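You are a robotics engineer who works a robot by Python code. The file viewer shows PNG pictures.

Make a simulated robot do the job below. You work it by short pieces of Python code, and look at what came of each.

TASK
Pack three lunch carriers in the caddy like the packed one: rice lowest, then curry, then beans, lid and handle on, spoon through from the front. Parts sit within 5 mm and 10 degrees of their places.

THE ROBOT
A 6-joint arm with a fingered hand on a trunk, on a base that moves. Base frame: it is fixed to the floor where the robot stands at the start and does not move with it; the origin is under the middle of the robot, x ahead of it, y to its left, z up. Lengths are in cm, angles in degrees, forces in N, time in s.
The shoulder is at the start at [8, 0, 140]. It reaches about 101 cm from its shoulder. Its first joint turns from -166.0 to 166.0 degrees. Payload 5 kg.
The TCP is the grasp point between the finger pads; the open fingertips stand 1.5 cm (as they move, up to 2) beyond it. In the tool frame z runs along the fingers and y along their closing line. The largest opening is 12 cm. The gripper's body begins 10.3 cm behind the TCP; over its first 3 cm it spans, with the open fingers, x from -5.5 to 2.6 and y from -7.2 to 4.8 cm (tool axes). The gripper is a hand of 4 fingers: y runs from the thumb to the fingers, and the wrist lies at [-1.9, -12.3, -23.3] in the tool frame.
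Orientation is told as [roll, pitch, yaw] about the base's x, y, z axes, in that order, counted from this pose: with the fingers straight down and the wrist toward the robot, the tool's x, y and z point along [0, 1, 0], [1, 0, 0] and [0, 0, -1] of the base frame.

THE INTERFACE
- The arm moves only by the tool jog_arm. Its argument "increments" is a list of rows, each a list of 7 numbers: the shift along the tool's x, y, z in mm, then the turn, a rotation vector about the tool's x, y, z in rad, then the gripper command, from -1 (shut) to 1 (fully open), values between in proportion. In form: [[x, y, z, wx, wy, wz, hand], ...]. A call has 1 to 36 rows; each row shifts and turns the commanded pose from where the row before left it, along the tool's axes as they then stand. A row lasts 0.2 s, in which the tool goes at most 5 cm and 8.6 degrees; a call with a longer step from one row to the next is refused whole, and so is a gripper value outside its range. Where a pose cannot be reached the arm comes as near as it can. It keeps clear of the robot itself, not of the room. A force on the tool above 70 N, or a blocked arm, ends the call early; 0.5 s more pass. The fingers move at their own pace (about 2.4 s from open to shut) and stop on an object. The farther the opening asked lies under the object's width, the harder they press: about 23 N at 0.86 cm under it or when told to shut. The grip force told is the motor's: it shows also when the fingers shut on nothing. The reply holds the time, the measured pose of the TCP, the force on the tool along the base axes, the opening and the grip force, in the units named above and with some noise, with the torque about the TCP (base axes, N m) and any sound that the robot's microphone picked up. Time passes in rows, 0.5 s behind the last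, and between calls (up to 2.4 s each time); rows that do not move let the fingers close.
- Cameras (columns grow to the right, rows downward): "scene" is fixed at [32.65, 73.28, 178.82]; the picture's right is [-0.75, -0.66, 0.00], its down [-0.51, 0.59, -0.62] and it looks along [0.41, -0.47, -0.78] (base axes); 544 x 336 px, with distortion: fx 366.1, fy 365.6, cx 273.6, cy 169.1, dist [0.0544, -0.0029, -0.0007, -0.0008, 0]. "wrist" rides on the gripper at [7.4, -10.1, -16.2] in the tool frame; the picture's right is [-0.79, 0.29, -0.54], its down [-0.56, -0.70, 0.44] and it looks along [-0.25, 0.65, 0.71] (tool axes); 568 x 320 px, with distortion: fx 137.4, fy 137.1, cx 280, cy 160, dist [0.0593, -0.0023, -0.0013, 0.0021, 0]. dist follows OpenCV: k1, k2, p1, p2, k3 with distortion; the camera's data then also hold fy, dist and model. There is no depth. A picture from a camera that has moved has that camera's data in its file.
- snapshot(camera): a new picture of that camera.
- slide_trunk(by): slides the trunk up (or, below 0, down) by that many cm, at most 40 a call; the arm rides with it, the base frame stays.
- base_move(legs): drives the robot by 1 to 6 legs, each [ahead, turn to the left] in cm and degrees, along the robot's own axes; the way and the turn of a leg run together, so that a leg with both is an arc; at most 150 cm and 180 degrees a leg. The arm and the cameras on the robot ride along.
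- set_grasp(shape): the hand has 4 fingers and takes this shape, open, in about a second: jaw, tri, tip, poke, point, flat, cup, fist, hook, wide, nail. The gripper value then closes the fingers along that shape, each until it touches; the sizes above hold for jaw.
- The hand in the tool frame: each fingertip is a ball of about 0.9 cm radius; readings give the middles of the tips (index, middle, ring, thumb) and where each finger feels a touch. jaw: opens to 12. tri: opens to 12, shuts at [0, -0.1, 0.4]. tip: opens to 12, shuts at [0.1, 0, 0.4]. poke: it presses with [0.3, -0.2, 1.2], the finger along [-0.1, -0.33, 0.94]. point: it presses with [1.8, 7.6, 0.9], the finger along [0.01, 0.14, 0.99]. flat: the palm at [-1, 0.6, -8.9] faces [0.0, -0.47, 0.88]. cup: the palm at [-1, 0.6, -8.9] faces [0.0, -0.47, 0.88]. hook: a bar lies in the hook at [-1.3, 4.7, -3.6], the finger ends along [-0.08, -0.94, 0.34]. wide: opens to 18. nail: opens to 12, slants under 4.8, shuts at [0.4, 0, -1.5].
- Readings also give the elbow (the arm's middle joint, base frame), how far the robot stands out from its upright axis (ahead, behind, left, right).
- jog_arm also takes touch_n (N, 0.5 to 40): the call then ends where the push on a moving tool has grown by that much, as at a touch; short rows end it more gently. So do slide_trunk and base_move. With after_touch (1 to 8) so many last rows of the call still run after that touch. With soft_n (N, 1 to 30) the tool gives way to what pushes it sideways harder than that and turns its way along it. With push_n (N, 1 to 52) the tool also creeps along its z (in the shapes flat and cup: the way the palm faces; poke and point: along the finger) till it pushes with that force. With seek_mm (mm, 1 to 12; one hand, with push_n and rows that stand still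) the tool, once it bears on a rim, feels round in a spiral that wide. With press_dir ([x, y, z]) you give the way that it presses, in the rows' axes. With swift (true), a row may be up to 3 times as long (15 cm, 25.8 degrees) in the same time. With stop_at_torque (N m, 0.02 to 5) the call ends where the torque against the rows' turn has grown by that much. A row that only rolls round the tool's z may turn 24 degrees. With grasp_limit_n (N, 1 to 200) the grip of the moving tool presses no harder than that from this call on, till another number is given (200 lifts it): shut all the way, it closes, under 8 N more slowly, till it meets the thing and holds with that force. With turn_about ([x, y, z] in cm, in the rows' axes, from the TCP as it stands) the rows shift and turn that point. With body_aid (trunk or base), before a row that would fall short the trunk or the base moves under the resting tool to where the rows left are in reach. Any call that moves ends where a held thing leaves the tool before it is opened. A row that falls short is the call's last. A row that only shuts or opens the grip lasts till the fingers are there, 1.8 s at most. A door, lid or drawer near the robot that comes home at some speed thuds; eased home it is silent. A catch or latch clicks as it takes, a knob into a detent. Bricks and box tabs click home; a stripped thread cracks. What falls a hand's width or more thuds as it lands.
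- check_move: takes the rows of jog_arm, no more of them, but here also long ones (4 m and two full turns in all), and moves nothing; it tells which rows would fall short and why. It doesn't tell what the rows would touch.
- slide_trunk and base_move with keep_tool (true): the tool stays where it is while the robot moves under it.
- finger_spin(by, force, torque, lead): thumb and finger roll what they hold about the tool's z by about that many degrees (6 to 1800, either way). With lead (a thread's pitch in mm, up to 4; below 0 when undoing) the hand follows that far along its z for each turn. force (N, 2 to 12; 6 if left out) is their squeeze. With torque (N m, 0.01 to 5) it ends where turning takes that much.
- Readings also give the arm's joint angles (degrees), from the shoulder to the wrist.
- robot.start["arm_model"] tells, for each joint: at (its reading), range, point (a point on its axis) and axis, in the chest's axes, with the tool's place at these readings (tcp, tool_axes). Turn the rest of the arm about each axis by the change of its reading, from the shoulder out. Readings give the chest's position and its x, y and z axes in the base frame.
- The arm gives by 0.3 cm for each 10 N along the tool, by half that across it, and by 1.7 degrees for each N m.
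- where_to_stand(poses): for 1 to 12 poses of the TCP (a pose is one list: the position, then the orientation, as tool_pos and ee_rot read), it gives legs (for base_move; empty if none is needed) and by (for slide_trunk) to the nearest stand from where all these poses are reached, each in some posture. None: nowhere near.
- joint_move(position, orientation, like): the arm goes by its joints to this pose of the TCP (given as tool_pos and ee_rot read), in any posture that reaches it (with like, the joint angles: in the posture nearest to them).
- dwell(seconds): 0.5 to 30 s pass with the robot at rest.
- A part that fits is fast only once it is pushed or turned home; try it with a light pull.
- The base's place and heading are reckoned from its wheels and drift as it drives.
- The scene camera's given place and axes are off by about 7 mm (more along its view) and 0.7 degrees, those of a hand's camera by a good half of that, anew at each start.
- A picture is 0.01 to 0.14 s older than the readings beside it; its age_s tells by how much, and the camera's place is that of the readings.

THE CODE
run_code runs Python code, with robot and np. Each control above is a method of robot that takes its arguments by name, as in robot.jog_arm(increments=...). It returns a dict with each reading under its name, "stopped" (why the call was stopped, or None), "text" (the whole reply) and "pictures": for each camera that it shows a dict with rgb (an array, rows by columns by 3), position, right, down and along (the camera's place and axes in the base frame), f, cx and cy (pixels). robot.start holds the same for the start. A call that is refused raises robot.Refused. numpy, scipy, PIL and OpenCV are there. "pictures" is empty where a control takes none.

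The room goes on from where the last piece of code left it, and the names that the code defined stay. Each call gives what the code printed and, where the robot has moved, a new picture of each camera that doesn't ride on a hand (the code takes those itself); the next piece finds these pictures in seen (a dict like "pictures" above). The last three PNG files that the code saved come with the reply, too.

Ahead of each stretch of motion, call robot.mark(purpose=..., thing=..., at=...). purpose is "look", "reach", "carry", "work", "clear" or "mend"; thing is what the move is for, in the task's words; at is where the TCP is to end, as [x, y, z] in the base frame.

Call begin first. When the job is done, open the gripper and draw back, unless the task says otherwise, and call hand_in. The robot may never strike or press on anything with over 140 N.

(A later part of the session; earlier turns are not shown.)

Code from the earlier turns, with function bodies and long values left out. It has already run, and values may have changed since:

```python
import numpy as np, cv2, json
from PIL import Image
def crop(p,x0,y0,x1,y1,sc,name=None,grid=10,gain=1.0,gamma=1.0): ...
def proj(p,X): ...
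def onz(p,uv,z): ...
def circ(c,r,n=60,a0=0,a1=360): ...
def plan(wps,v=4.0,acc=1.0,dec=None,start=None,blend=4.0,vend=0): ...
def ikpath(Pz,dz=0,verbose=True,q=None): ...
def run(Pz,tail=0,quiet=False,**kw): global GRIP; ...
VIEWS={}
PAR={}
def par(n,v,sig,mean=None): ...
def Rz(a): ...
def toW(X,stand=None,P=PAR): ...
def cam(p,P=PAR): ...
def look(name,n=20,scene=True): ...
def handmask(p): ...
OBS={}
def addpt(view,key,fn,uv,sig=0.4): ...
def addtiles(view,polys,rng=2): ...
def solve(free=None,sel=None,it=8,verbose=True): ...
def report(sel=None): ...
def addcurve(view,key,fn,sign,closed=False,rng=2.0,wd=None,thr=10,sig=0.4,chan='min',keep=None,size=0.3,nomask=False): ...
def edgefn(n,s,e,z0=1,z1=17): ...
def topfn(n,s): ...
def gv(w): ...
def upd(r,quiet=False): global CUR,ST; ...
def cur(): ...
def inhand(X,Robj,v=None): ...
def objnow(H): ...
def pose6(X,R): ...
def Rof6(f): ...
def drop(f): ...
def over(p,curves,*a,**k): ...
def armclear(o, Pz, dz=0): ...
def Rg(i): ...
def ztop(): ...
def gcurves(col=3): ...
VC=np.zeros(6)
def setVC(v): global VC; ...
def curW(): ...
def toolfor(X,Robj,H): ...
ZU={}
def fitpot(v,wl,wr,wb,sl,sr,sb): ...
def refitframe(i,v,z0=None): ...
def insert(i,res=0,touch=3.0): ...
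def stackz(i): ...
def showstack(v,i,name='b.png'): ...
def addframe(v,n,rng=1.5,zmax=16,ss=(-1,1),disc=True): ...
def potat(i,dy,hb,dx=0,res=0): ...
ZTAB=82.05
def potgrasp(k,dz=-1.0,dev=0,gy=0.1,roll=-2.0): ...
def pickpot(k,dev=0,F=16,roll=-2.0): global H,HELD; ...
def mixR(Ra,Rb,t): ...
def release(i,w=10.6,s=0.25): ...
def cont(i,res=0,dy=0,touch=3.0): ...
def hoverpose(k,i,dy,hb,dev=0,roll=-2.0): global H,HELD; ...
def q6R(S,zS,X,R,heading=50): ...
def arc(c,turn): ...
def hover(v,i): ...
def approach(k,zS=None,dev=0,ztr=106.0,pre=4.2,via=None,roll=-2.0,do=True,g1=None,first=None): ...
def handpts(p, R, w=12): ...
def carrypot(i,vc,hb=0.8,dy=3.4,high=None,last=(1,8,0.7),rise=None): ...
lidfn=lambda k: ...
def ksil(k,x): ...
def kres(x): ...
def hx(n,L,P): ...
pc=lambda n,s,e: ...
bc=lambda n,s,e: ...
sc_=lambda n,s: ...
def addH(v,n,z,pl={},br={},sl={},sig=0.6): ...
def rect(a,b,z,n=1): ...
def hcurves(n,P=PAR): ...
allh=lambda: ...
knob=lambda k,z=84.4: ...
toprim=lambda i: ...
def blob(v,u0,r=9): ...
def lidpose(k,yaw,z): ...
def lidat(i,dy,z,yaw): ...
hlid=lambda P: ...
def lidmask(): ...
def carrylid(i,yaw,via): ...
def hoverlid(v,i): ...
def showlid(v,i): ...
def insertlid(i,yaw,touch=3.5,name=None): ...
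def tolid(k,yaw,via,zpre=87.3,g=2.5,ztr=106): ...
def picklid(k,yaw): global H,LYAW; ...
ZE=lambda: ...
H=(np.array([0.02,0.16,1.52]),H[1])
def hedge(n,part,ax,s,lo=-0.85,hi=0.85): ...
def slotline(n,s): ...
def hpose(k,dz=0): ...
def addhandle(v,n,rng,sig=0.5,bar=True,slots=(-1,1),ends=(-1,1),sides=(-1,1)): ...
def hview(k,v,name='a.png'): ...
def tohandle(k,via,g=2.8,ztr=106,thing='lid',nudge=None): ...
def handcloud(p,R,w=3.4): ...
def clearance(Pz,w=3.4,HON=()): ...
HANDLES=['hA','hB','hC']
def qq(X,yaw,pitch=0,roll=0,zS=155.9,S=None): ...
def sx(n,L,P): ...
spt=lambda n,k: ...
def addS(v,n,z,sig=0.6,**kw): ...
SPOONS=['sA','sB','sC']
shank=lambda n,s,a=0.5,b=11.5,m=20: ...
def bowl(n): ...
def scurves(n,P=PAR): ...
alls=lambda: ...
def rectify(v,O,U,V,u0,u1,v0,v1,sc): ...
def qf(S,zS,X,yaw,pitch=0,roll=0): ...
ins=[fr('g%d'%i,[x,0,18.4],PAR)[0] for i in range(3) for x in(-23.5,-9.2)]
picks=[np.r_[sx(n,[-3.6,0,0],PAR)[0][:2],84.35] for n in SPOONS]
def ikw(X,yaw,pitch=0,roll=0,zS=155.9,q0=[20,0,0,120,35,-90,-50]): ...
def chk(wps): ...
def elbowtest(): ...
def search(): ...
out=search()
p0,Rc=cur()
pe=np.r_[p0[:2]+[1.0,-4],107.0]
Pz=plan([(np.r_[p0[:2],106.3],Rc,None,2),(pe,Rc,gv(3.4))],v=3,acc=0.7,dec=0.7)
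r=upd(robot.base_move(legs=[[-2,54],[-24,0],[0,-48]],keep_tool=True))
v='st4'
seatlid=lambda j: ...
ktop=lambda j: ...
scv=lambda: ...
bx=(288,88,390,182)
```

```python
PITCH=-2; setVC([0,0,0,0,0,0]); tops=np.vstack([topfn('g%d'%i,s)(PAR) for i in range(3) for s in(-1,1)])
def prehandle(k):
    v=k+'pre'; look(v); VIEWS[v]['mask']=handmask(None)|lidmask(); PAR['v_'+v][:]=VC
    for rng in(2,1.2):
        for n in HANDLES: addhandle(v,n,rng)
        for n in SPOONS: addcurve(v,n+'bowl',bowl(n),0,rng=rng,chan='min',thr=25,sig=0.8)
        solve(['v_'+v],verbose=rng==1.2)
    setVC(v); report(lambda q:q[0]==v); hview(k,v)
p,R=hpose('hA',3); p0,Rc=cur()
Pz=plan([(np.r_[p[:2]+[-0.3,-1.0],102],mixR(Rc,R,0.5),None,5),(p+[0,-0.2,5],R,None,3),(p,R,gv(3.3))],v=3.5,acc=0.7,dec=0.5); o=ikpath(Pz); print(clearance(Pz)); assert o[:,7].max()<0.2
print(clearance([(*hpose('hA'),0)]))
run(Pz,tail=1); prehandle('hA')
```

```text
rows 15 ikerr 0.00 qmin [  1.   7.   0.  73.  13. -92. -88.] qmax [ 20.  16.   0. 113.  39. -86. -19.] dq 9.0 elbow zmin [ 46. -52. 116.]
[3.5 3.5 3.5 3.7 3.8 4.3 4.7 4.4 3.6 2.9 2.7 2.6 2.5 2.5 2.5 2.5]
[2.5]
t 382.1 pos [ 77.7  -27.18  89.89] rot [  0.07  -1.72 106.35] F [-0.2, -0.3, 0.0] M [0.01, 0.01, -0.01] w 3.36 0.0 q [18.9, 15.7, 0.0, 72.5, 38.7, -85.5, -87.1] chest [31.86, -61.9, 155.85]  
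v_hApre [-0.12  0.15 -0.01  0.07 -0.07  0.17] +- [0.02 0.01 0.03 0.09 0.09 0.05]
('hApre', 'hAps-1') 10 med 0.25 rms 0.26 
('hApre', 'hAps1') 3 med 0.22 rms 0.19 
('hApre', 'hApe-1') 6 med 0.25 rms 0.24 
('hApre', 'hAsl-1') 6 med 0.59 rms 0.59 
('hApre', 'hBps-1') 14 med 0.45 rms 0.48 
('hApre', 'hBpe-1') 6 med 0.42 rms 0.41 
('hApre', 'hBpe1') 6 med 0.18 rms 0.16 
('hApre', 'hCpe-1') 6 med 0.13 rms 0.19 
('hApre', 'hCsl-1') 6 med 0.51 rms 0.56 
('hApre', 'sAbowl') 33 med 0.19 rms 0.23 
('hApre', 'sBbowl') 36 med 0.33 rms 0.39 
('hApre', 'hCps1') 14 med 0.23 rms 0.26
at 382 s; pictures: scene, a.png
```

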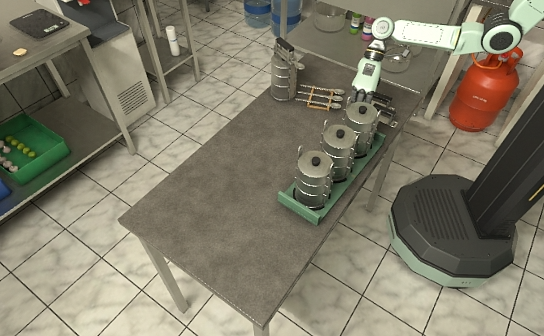

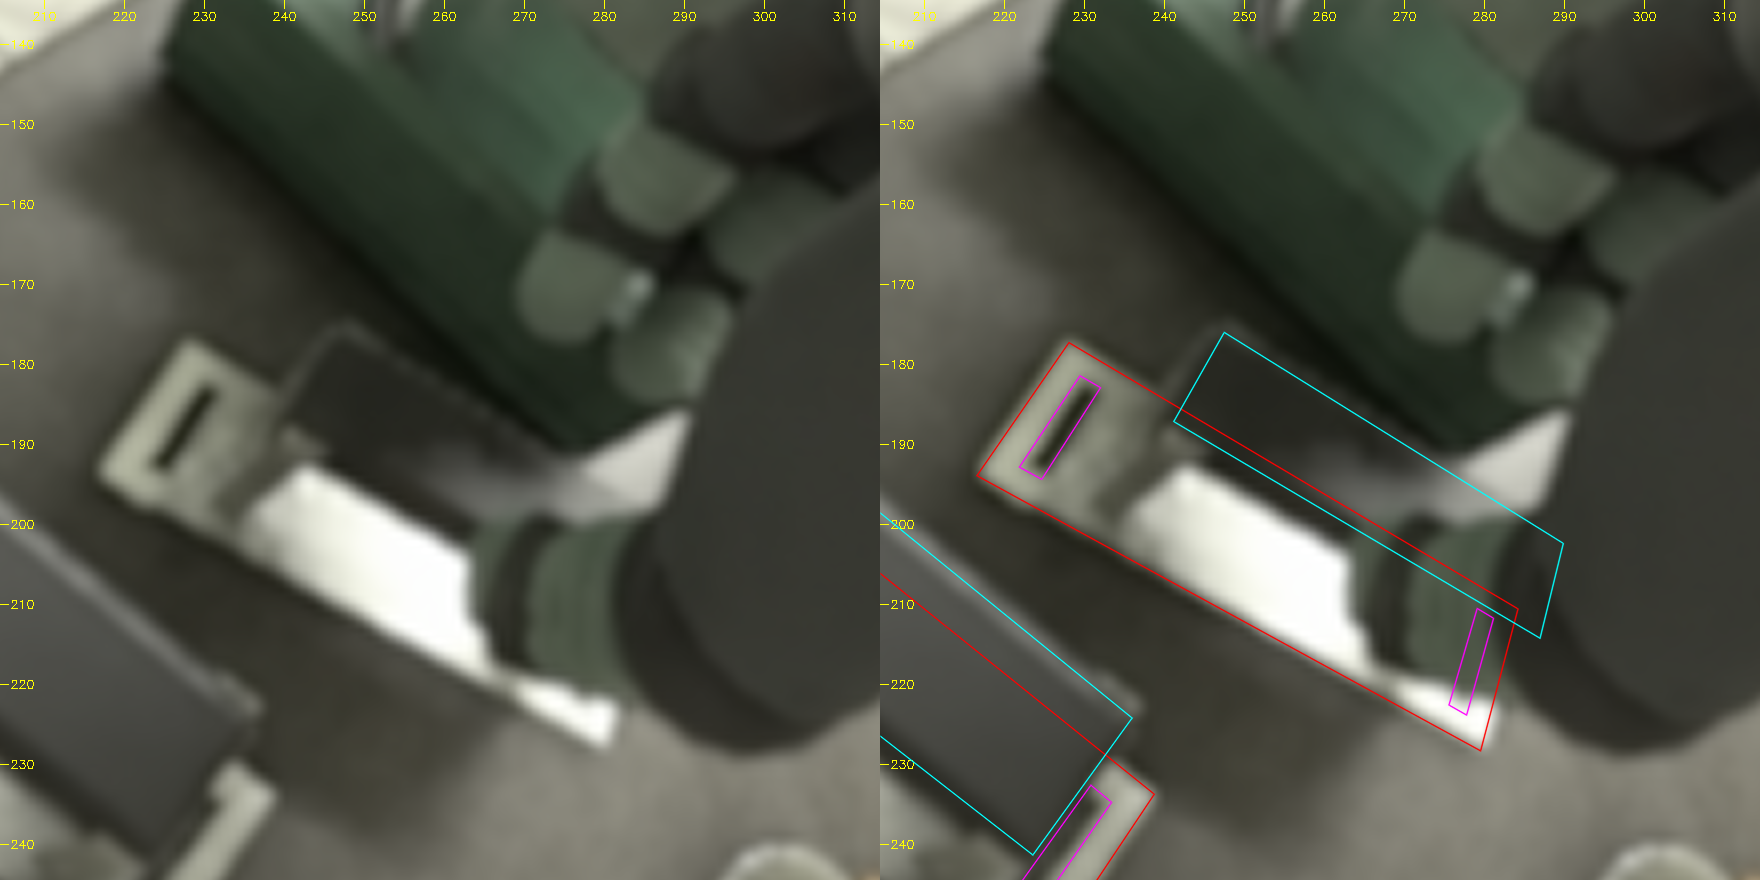

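```python
drop(lambda k:k[1][0]=='h' and k[1][1] in'ABC' and OBS[k][0]=='p' and k[1][2] in'ps' and k[0]!='Smed')
HV=['lBpre','lBg','lCpre','lCg','hApre','st4','b1dn','lCh']
for rng in(1.5,1.0):
    for v in HV:
        for n in HANDLES: addhandle(v,n,rng)
    solve(HANDLES+['hd']+['v_'+v for v in HV],verbose=HANDLES+['hd','v_hApre'] if rng==1.0 else False)
report(lambda k:'sl' in k[1] and k[1][0]=='h')
setVC('hApre'); hview('hA','hApre')
def pickhandle(k,F=16):
    global H
    p,R=hpose(k); Pz=plan([(p,R,gv(3.3))],v=1.2,acc=0.5); Pz+=[(p,R,gv(0.6))]*3; ikpath(Pz)
    r=run(Pz,grasp_limit_n=F); print(r['fingertips']); assert sum(t is not None for t in r['touch'])>=3
    H=inhand([*PAR[k][:2],ZTAB],Rz(PAR[k][2])); print('H',H[0]); look(k+'g'); PAR['v_'+k+'g'][:]=VC; hview(k,k+'g','b.png'); HANDLES.remove(k)
pickhandle('hA')
```

```text
hA [ 76.52 -25.61  17.24] +- [0.01 0.02 0.12]
hB [ 71.67 -32.96   4.89] +- [0.01 0.01 0.11]
hC [ 76.65 -38.82   8.91] +- [0.01 0.01 0.1 ]
hd [6.29 1.68 0.28 4.16 1.02 5.07 5.39] +- [0.01 0.01 0.02 0.02 0.03 0.05 0.01]
v_hApre [-0.08  0.21  0.03  0.07  0.03  0.03] +- [0.02 0.02 0.03 0.09 0.09 0.05]
('st4', 'hAsl-1') 6 med 0.16 rms 0.16 
('st4', 'hBsl-1') 4 med 0.03 rms 0.05 
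('st4', 'hCsl1') 3 med 0.07 rms 0.22 
('hApre', 'hAsl-1') 6 med 0.25 rms 0.22 
('hApre', 'hCsl-1') 6 med 0.22 rms 0.30 
('lBpre', 'hAsl-1') 4 med 0.30 rms 0.34 
('lBpre', 'hAsl1') 4 med 0.45 rms 0.47 
('lBpre', 'hBsl1') 6 med 0.13 rms 0.20 
('lBpre', 'hCsl-1') 6 med 0.15 rms 0.20 
('lBg', 'hBsl1') 6 med 0.79 rms 0.78 
('lBg', 'hCsl-1') 6 med 0.18 rms 0.26 
('lCpre', 'hAsl-1') 3 med 0.12 rms 0.13 
('lCpre', 'hBsl-1') 6 med 0.26 rms 0.30 
('lCpre', 'hCsl-1') 6 med 0.22 rms 0.23 
('lCg', 'hBsl-1') 6 med 0.45 rms 0.51 
('lCg', 'hBsl1') 3 med 0.65 rms 0.67 
('lCg', 'hCsl-1') 6 med 0.05 rms 0.05 
('b1dn', 'hAsl-1') 6 med 0.03 rms 0.03 
('lCh', 'hAsl-1') 6 med 0.06 rms 0.07 
('lCh', 'hCsl1') 3 med 0.17 rms 0.30 
rows 8 ikerr 0.00 qmin [ 19.  16.   0.  66.  39. -86. -91.] qmax [ 19.  17.   0.  73.  39. -82. -87.] dq 2.0 elbow zmin [ 52. -51. 118.]
t 385.1 pos [ 77.74 -27.13  87.06] rot [ -0.17  -2.37 106.9 ] F [0.4, 0.2, -0.2] M [0.05, 0.0, 0.01] w 1.9 16.4 q [19.3, 16.7, 0.0, 65.8, 39.8, -81.5, -91.7] chest [31.87, -61.89, 155.85]  
    {'mean force': [0.02, -0.31, 0.26], 'touch': [[1.0, 1.15, 0.44], [-1.19, 1.17, 0.46], None, [0.09, -1.39, 0.49]]}
[[1.12, 1.78, 0.47], [-1.15, 1.71, 0.5], [-3.27, -0.68, -7.47], [0.04, -2.06, 0.31]]
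H [ 0.07 -0.39  5.03]
at 385 s; pictures: scene, a.png, b.png
```

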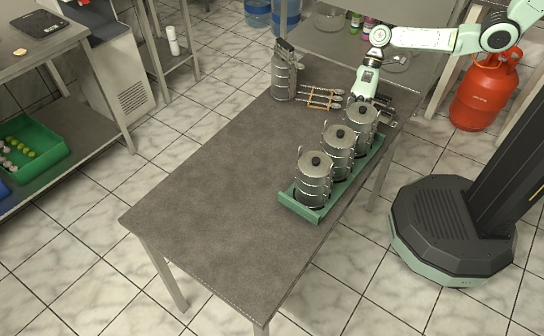

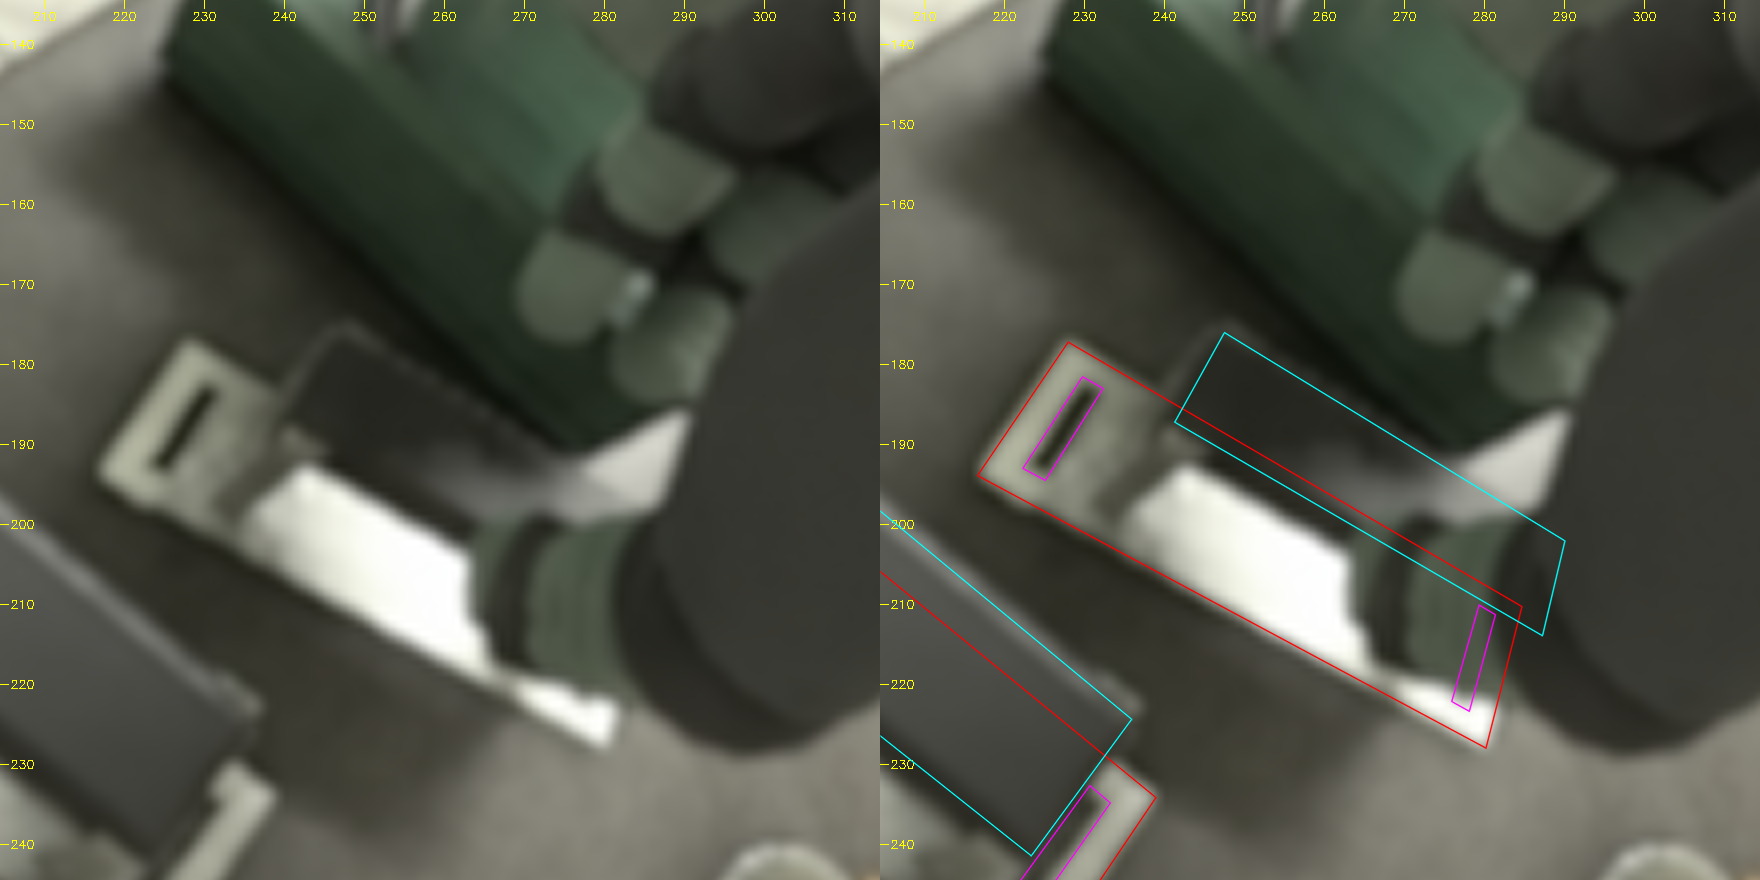

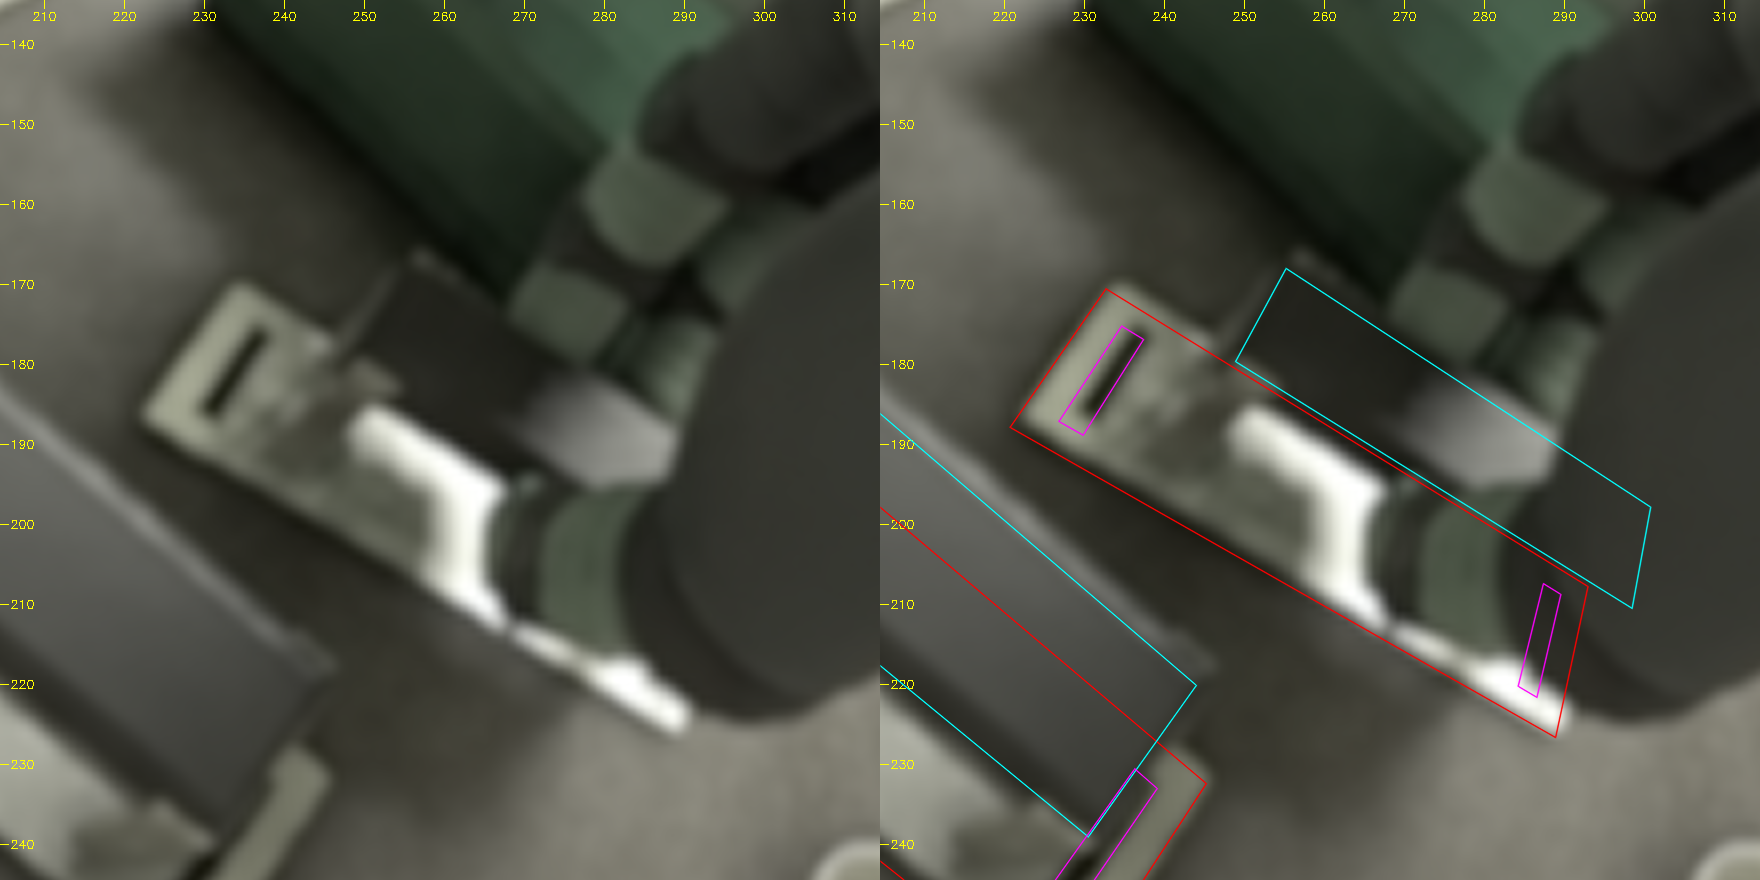

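```python
def handleat(i,dx,dy,hb,yaw=0):
    return toolfor(np.r_[PAR['g%d'%i][:2],ztop()+hb]+Rg(i)@[dx,dy,0],Rg(i)@Rz(yaw),H)
def carryhandle(i,up):
    p0,Rc=cur(); p2,R2=handleat(i,1.5,0,1.0)
    robot.mark(purpose='carry',thing='handle',at=handleat(i,0,0,-2.1)[0].round(1).tolist())
    Pz=plan([(p0+[0,0,8],Rc,None,3),(np.r_[up,p2[2]+1.0],mixR(Rc,R2,0.6),None,5),(p2+[0.5,-4,0.8],R2,None,3),(p2,R2,None)],v=4.0,acc=0.6,dec=0.5); o=ikpath(Pz); assert o[:,7].max()<0.2; print(armclear(o,Pz),clearance(Pz,2,HON).min())
    for p,R,g in Pz:
        C=toW(p)+(H[0]+np.array([[a,b,0] for a in np.linspace(-6.3,6.3,8) for b in(-1.7,1.7)])@H[1].T)@R.T
        for j in range(3):
            near=np.linalg.norm(C[:,:2]-PAR['g%d'%j][:2],axis=1)<7.5
            if near.any(): assert C[near,2].min()>ztop()+0.7,(p,j)
    r=run(Pz,tail=1); print(r['fingertips'])
def hzoom(v,i):
    cv=hcurves('hh')+scv()+[seatlid(j)(PAR) for j in range(3)]; bx=(205,150,300,235)
    Image.fromarray(np.hstack([crop(cam(v),*bx,10,gamma=1.0),over(cam(v),cv,bx,10)])).save('a.png')
    u=np.round(proj(cam(v+'_s'),np.r_[PAR['g%d'%i][:2],103])[0]).astype(int); bx=(u[0]-28,u[1]-26,u[0]+28,u[1]+24); ZU[v]=bx[:2]
    Image.fromarray(np.hstack([crop(cam(v+'_s'),*bx,16,gamma=.8),over(cam(v+'_s'),cv,bx,16)])).save('b.png')
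def hoverhandle(v,i,sig=(.25,.25,.15,2,2,2)):
    global H
    look(v); VIEWS[v]['mask']=lidmask(); PAR['v_'+v][:]=VC
    drop(lambda k:k[1].startswith('hh')); par('hh',pose6(*objnow(H)),sig); print('hh0',PAR['hh'])
    for rng in(2.5,1.2): addhandle(v,'hh',rng); solve(['hh'],verbose=rng==1.2)
    report(lambda k:k[1].startswith('hh')); Hn=inhand(PAR['hh'][:3],Rof6(PAR['hh']),v); drop(lambda k:k[1].startswith('hh'))
    m=lidmask(); d=PAR['hd']; cv2.fillPoly(m,[cv2.convexHull(proj(cam(v),hx('hh',np.vstack([rect(d[0],d[1],0),rect(d[3],1.3,d[5])]),PAR)).round().astype(np.int32))],1); VIEWS[v]['mask']=cv2.dilate(m,np.ones((5,5),np.uint8))
    for rng in(2,1.2):
        for j in range(3): addcurve(v,'t%dlid'%j,seatlid(j),0,True,rng=rng,chan='r',thr=14,sig=0.7)
        solve(['v_'+v],verbose=rng==1.2)
    setVC(v); H=Hn; PAR['hh'][:]=pose6(*objnow(H)); print('hh',PAR['hh'],'H',H[0]); report(lambda k:k[0]==v); hzoom(v,i)
HON=[]; H=(H[0]+[-0.15,0.1,0],H[1]); setVC([0,0,0,0,0,0])
carryhandle(0,[77,-23]); hoverhandle('hAh',0)
```

```text
rows 22 ikerr 0.01 qmin [ -16.   15.    0.   46.   26. -102.  -92.] qmax [ 19.  49.   0. 100.  40. -65. -43.] dq 6.0 elbow zmin [ 51. -51. 118.]
(np.float64(26.7), array([ 51., -50., 118.])) 2.6
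t 390.1 pos [ 71.58  12.55 108.21] rot [ 0.1  -2.06 96.3 ] F [0.7, 0.2, -1.9] M [0.02, -0.01, 0.02] w 1.9 15.7 q [-16.2, 49.4, 0.0, 45.1, 26.4, -65.0, -44.5] chest [31.86, -61.86, 155.85]  
    {'touch': [[1.06, 1.16, 0.53], [-1.19, 1.15, 0.43], None, [0.0, -1.37, 0.39]]}
[[1.12, 1.78, 0.47], [-1.15, 1.71, 0.5], [-3.26, -0.54, -7.82], [0.04, -2.06, 0.31]]
hh0 [ 70.26  13.91 103.18   6.61  -0.38   0.26]
hh [ 70.15  13.89 103.17   6.36  -0.36  -0.08] +- [0.05 0.07 0.15 0.81 1.98 1.8 ]
('hAh', 'hhps-1') 10 med 0.13 rms 0.31 
('hAh', 'hhpe-1') 3 med 0.25 rms 0.23 
v_hAh [ 0.08  0.16  0.07  0.07 -0.06  0.03] +- [0.03 0.02 0.05 0.1  0.1  0.09]
hh [ 70.24  14.05 103.24   6.39  -0.3   -0.14] H [ 0.04 -0.3   5.03]
('hAh', 't0lid') 16 med 0.16 rms 0.36 
('hAh', 't1lid') 25 med 0.29 rms 0.38
at 390 s; pictures: scene, a.png, b.png
```

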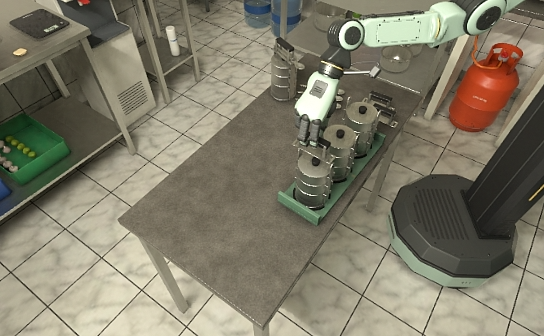

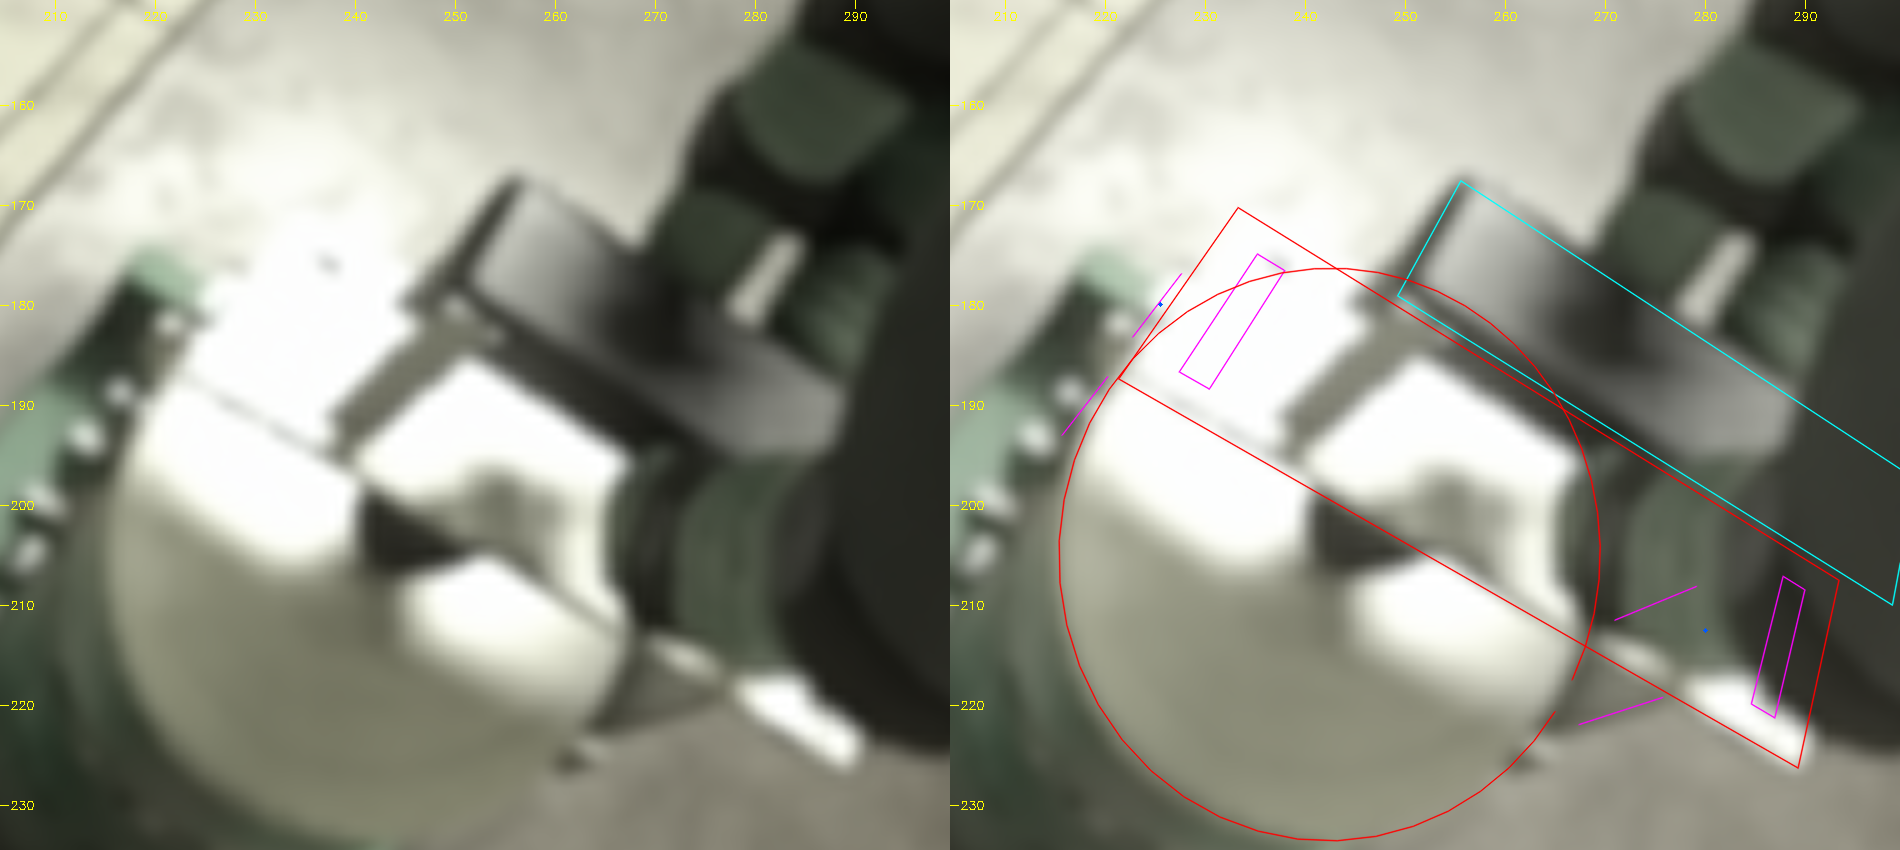

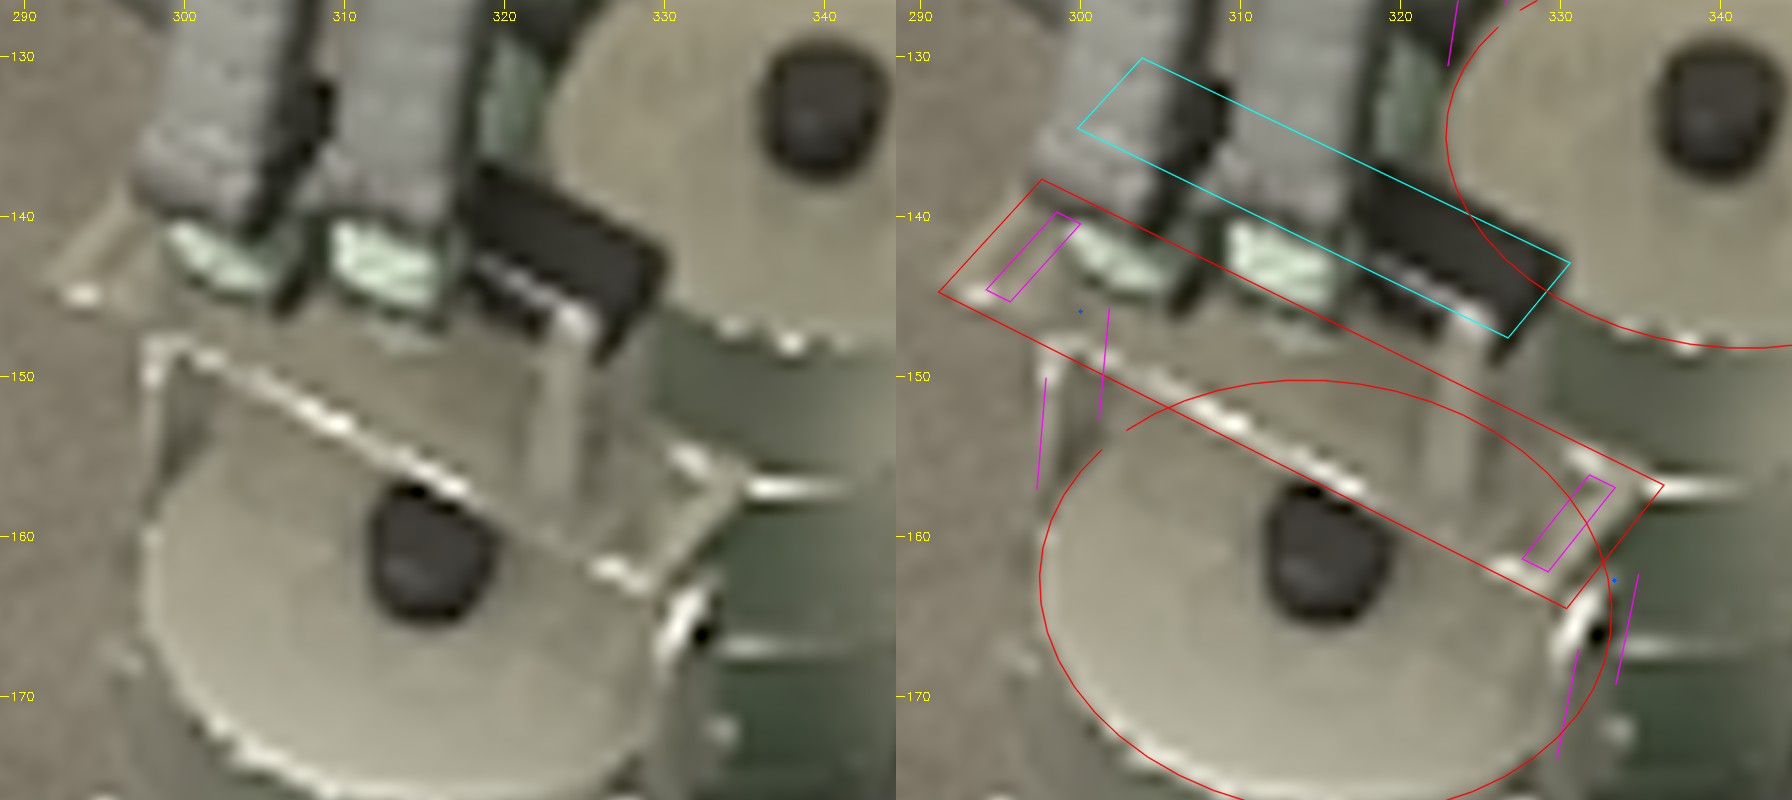

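```python
import inspect
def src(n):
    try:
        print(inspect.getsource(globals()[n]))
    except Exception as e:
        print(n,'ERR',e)
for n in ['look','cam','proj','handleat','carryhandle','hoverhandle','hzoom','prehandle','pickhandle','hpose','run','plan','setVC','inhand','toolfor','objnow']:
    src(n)
```

```text
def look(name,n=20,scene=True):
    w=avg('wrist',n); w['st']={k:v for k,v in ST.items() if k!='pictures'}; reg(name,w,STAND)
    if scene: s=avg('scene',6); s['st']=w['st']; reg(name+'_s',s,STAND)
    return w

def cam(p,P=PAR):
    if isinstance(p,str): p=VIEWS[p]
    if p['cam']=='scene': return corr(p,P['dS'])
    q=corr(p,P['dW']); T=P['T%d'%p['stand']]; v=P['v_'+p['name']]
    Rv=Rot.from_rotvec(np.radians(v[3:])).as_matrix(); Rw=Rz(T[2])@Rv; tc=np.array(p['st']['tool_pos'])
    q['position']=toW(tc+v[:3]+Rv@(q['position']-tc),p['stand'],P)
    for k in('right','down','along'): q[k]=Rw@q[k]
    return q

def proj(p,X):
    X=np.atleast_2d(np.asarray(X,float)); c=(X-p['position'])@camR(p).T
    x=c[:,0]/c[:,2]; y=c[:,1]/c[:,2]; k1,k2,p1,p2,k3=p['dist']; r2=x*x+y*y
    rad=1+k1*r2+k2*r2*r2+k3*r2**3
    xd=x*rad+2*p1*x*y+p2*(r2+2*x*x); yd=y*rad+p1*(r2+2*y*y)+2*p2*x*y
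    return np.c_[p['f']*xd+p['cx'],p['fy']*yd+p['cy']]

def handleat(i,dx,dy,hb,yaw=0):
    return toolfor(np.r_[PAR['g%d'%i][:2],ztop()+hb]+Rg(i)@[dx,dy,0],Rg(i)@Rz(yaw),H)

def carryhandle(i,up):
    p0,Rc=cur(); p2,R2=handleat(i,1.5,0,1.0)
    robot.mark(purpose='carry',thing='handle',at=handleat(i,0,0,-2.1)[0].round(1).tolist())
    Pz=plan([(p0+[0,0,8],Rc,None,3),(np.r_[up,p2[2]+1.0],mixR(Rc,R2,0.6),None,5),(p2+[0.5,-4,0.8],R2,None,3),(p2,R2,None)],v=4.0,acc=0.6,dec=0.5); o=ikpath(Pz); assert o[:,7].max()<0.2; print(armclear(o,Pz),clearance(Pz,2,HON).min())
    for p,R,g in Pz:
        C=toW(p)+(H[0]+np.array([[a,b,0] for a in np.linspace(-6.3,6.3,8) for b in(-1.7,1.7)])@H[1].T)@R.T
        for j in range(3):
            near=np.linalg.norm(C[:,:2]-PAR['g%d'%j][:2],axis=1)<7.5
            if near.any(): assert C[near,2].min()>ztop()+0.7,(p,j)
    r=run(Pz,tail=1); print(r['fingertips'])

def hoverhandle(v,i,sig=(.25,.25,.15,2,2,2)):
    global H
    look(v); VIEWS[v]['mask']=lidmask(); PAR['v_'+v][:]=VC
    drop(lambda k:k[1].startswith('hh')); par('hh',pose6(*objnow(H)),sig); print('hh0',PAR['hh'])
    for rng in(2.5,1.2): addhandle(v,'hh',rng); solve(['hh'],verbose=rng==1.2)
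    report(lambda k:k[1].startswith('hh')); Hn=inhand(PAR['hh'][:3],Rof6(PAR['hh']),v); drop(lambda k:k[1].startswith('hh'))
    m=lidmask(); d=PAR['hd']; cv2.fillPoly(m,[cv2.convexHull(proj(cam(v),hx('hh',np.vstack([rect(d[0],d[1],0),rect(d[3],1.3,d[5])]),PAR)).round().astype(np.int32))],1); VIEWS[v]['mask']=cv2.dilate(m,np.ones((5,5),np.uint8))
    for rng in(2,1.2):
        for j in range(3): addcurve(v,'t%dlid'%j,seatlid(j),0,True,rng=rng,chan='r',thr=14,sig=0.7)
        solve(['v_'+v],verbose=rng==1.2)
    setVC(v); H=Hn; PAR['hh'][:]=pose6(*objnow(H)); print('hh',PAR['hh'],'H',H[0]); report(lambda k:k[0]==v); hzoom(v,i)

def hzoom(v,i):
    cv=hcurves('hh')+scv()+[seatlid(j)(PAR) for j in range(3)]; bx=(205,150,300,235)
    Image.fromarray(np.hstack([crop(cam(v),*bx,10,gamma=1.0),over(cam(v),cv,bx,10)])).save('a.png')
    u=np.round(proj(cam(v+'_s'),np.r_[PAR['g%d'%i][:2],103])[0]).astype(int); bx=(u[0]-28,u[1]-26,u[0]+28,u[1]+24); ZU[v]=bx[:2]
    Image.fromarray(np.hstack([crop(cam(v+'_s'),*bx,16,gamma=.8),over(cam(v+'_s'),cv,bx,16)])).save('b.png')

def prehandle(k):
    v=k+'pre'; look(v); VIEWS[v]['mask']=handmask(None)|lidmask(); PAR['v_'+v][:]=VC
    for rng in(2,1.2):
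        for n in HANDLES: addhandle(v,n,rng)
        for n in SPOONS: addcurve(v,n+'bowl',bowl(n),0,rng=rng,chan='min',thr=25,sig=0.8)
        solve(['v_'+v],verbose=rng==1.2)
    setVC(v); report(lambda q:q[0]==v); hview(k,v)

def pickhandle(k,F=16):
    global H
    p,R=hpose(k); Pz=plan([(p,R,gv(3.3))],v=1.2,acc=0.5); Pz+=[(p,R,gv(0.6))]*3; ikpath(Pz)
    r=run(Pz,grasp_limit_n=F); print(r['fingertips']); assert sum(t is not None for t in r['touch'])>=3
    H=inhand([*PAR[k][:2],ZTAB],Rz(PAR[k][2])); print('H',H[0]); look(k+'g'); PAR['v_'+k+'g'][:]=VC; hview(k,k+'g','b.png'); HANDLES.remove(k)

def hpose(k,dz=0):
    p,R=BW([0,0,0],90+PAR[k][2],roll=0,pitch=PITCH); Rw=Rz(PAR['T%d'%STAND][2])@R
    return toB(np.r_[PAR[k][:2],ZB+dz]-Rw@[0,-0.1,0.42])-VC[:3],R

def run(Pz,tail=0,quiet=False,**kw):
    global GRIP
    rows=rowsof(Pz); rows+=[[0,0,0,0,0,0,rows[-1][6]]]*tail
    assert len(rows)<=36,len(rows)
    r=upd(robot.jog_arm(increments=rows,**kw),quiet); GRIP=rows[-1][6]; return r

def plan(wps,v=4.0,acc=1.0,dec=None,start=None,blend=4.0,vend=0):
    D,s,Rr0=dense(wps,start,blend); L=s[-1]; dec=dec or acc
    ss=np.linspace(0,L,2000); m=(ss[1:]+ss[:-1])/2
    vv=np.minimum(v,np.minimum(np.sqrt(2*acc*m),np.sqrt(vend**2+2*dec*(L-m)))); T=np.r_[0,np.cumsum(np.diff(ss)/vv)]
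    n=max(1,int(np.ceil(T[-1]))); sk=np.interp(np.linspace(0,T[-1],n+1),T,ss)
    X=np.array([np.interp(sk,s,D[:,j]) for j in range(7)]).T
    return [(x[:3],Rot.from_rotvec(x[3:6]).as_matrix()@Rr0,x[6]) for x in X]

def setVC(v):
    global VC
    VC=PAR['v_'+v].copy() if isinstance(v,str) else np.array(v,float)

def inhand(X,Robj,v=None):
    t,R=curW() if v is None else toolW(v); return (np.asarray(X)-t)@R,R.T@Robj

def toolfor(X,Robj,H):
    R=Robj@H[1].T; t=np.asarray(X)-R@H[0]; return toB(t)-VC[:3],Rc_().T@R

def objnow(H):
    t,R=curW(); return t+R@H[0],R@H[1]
at 390 s; pictures: none, as the robot has not moved
```

```python
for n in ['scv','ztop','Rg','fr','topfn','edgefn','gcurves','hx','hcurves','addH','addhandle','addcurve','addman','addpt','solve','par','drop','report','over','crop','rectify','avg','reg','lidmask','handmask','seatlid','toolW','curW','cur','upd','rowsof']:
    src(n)
hzoom('hAh',0)
```

```text
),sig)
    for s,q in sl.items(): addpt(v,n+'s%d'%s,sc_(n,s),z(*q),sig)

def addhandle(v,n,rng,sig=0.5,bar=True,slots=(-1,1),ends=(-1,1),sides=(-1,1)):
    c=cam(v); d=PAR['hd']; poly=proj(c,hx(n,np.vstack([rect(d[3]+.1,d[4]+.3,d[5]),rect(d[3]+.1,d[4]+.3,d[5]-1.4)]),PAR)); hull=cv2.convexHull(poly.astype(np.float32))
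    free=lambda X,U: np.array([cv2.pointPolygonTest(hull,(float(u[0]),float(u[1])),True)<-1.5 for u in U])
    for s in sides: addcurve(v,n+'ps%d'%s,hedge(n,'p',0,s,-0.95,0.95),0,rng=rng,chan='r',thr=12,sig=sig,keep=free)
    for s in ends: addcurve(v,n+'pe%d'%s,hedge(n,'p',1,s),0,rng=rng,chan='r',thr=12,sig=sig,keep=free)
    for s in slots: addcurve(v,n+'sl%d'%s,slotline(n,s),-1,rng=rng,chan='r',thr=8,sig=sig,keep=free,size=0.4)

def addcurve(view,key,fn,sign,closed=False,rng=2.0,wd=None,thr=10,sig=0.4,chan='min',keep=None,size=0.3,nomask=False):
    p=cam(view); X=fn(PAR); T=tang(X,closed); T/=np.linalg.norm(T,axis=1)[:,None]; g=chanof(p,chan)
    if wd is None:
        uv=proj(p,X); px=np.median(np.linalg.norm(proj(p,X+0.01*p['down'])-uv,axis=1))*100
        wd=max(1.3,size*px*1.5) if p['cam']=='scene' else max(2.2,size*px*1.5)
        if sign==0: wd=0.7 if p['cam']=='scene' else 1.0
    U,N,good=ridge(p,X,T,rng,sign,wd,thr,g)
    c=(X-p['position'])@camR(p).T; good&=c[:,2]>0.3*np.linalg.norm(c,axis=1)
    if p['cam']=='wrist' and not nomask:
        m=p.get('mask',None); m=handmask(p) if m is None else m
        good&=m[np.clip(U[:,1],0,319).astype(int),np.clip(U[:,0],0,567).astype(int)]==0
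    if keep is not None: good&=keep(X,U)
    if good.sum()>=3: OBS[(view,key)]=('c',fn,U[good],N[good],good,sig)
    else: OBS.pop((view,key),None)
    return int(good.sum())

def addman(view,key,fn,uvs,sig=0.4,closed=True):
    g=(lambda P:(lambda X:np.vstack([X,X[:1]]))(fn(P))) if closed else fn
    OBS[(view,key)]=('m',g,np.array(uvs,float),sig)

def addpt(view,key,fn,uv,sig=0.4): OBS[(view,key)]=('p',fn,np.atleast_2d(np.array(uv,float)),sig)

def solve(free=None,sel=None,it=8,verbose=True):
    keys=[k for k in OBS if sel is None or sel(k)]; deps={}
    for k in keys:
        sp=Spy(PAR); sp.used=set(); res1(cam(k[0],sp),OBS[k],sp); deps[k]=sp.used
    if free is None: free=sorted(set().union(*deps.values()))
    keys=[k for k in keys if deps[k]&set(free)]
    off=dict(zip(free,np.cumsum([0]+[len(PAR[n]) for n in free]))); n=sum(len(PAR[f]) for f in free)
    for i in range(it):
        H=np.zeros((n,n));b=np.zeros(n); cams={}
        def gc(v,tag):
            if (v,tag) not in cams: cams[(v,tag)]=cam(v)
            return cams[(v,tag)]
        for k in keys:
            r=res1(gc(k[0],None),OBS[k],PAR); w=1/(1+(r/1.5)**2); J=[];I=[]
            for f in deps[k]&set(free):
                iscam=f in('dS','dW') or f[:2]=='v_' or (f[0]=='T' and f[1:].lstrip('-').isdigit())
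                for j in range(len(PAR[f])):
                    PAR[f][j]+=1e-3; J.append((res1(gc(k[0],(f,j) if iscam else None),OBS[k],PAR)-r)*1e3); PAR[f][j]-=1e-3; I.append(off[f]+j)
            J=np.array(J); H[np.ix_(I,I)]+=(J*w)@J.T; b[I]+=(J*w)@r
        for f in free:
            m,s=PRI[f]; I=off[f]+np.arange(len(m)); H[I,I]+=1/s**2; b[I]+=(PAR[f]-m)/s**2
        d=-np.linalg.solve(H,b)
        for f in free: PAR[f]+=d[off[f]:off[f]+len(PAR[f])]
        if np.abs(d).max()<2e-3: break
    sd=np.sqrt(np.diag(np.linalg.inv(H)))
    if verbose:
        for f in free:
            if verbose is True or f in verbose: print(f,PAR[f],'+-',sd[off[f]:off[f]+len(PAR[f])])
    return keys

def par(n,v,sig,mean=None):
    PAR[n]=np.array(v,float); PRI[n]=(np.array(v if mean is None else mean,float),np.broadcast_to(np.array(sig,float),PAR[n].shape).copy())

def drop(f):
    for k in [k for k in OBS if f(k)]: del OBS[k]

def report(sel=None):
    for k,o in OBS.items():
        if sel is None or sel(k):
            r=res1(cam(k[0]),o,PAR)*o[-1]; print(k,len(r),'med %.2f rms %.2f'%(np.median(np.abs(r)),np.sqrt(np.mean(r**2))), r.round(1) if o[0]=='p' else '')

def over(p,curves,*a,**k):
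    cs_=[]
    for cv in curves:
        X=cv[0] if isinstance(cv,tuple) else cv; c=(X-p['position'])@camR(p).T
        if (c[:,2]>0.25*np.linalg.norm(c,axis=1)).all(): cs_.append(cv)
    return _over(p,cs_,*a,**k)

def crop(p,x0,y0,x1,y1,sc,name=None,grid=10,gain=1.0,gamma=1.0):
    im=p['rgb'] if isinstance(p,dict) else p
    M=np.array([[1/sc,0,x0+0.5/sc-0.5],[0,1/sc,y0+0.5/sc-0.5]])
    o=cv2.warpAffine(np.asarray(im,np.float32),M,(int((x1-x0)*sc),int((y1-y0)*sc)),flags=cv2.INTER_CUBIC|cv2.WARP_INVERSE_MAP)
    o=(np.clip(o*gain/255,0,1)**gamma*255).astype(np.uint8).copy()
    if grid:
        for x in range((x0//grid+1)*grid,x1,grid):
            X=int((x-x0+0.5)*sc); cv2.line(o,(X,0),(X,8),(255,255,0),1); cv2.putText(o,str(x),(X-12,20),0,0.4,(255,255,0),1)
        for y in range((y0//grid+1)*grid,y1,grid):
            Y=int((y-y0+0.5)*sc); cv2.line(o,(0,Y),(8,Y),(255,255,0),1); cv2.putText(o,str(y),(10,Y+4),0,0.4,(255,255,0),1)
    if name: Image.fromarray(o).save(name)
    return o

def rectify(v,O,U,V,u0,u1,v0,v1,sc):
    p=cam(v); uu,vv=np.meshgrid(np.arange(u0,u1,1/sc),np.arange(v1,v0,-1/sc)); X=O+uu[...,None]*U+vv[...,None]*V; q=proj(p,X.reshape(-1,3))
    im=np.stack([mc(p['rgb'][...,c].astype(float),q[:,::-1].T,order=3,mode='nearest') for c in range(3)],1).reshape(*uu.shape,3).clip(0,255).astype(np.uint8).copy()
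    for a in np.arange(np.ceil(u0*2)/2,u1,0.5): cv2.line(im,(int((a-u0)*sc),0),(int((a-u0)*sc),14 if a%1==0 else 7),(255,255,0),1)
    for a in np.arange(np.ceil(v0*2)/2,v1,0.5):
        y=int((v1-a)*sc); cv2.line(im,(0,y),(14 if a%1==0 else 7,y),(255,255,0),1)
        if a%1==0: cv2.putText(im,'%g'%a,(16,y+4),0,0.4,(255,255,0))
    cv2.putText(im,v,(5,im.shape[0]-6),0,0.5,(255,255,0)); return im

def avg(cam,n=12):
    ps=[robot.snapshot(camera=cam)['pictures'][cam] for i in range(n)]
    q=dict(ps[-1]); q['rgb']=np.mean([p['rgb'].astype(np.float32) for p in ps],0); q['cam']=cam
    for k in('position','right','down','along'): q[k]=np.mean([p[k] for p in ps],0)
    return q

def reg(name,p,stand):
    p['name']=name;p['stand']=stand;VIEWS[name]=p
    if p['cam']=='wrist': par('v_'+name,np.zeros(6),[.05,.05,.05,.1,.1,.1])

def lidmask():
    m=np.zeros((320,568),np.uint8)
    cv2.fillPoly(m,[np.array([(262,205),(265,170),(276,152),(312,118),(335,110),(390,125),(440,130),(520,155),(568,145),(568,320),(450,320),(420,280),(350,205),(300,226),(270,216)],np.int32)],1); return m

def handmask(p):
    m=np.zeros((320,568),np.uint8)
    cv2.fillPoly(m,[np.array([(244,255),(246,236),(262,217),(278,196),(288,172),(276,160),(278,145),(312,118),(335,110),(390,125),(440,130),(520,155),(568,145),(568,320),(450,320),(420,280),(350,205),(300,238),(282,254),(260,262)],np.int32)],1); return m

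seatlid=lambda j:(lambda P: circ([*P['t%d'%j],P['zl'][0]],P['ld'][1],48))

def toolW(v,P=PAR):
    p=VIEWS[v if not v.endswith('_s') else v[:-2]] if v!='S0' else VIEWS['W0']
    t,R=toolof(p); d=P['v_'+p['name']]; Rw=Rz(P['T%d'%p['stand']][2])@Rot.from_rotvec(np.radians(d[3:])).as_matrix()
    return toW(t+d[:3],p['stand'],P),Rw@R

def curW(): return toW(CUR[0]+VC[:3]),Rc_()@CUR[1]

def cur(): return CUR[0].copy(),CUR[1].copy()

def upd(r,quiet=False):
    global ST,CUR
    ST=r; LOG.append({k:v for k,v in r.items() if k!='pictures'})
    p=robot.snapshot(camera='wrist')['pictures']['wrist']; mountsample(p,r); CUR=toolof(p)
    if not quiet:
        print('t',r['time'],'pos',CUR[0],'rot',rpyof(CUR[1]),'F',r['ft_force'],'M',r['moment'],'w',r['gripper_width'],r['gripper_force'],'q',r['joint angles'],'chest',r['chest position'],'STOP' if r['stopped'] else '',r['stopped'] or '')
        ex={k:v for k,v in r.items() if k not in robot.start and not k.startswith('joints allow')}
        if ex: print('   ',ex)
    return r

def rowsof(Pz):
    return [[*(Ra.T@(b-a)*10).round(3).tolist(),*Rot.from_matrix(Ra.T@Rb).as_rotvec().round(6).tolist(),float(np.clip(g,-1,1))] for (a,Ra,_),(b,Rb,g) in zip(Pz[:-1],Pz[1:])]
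at 390 s; pictures: a.png, b.png
```

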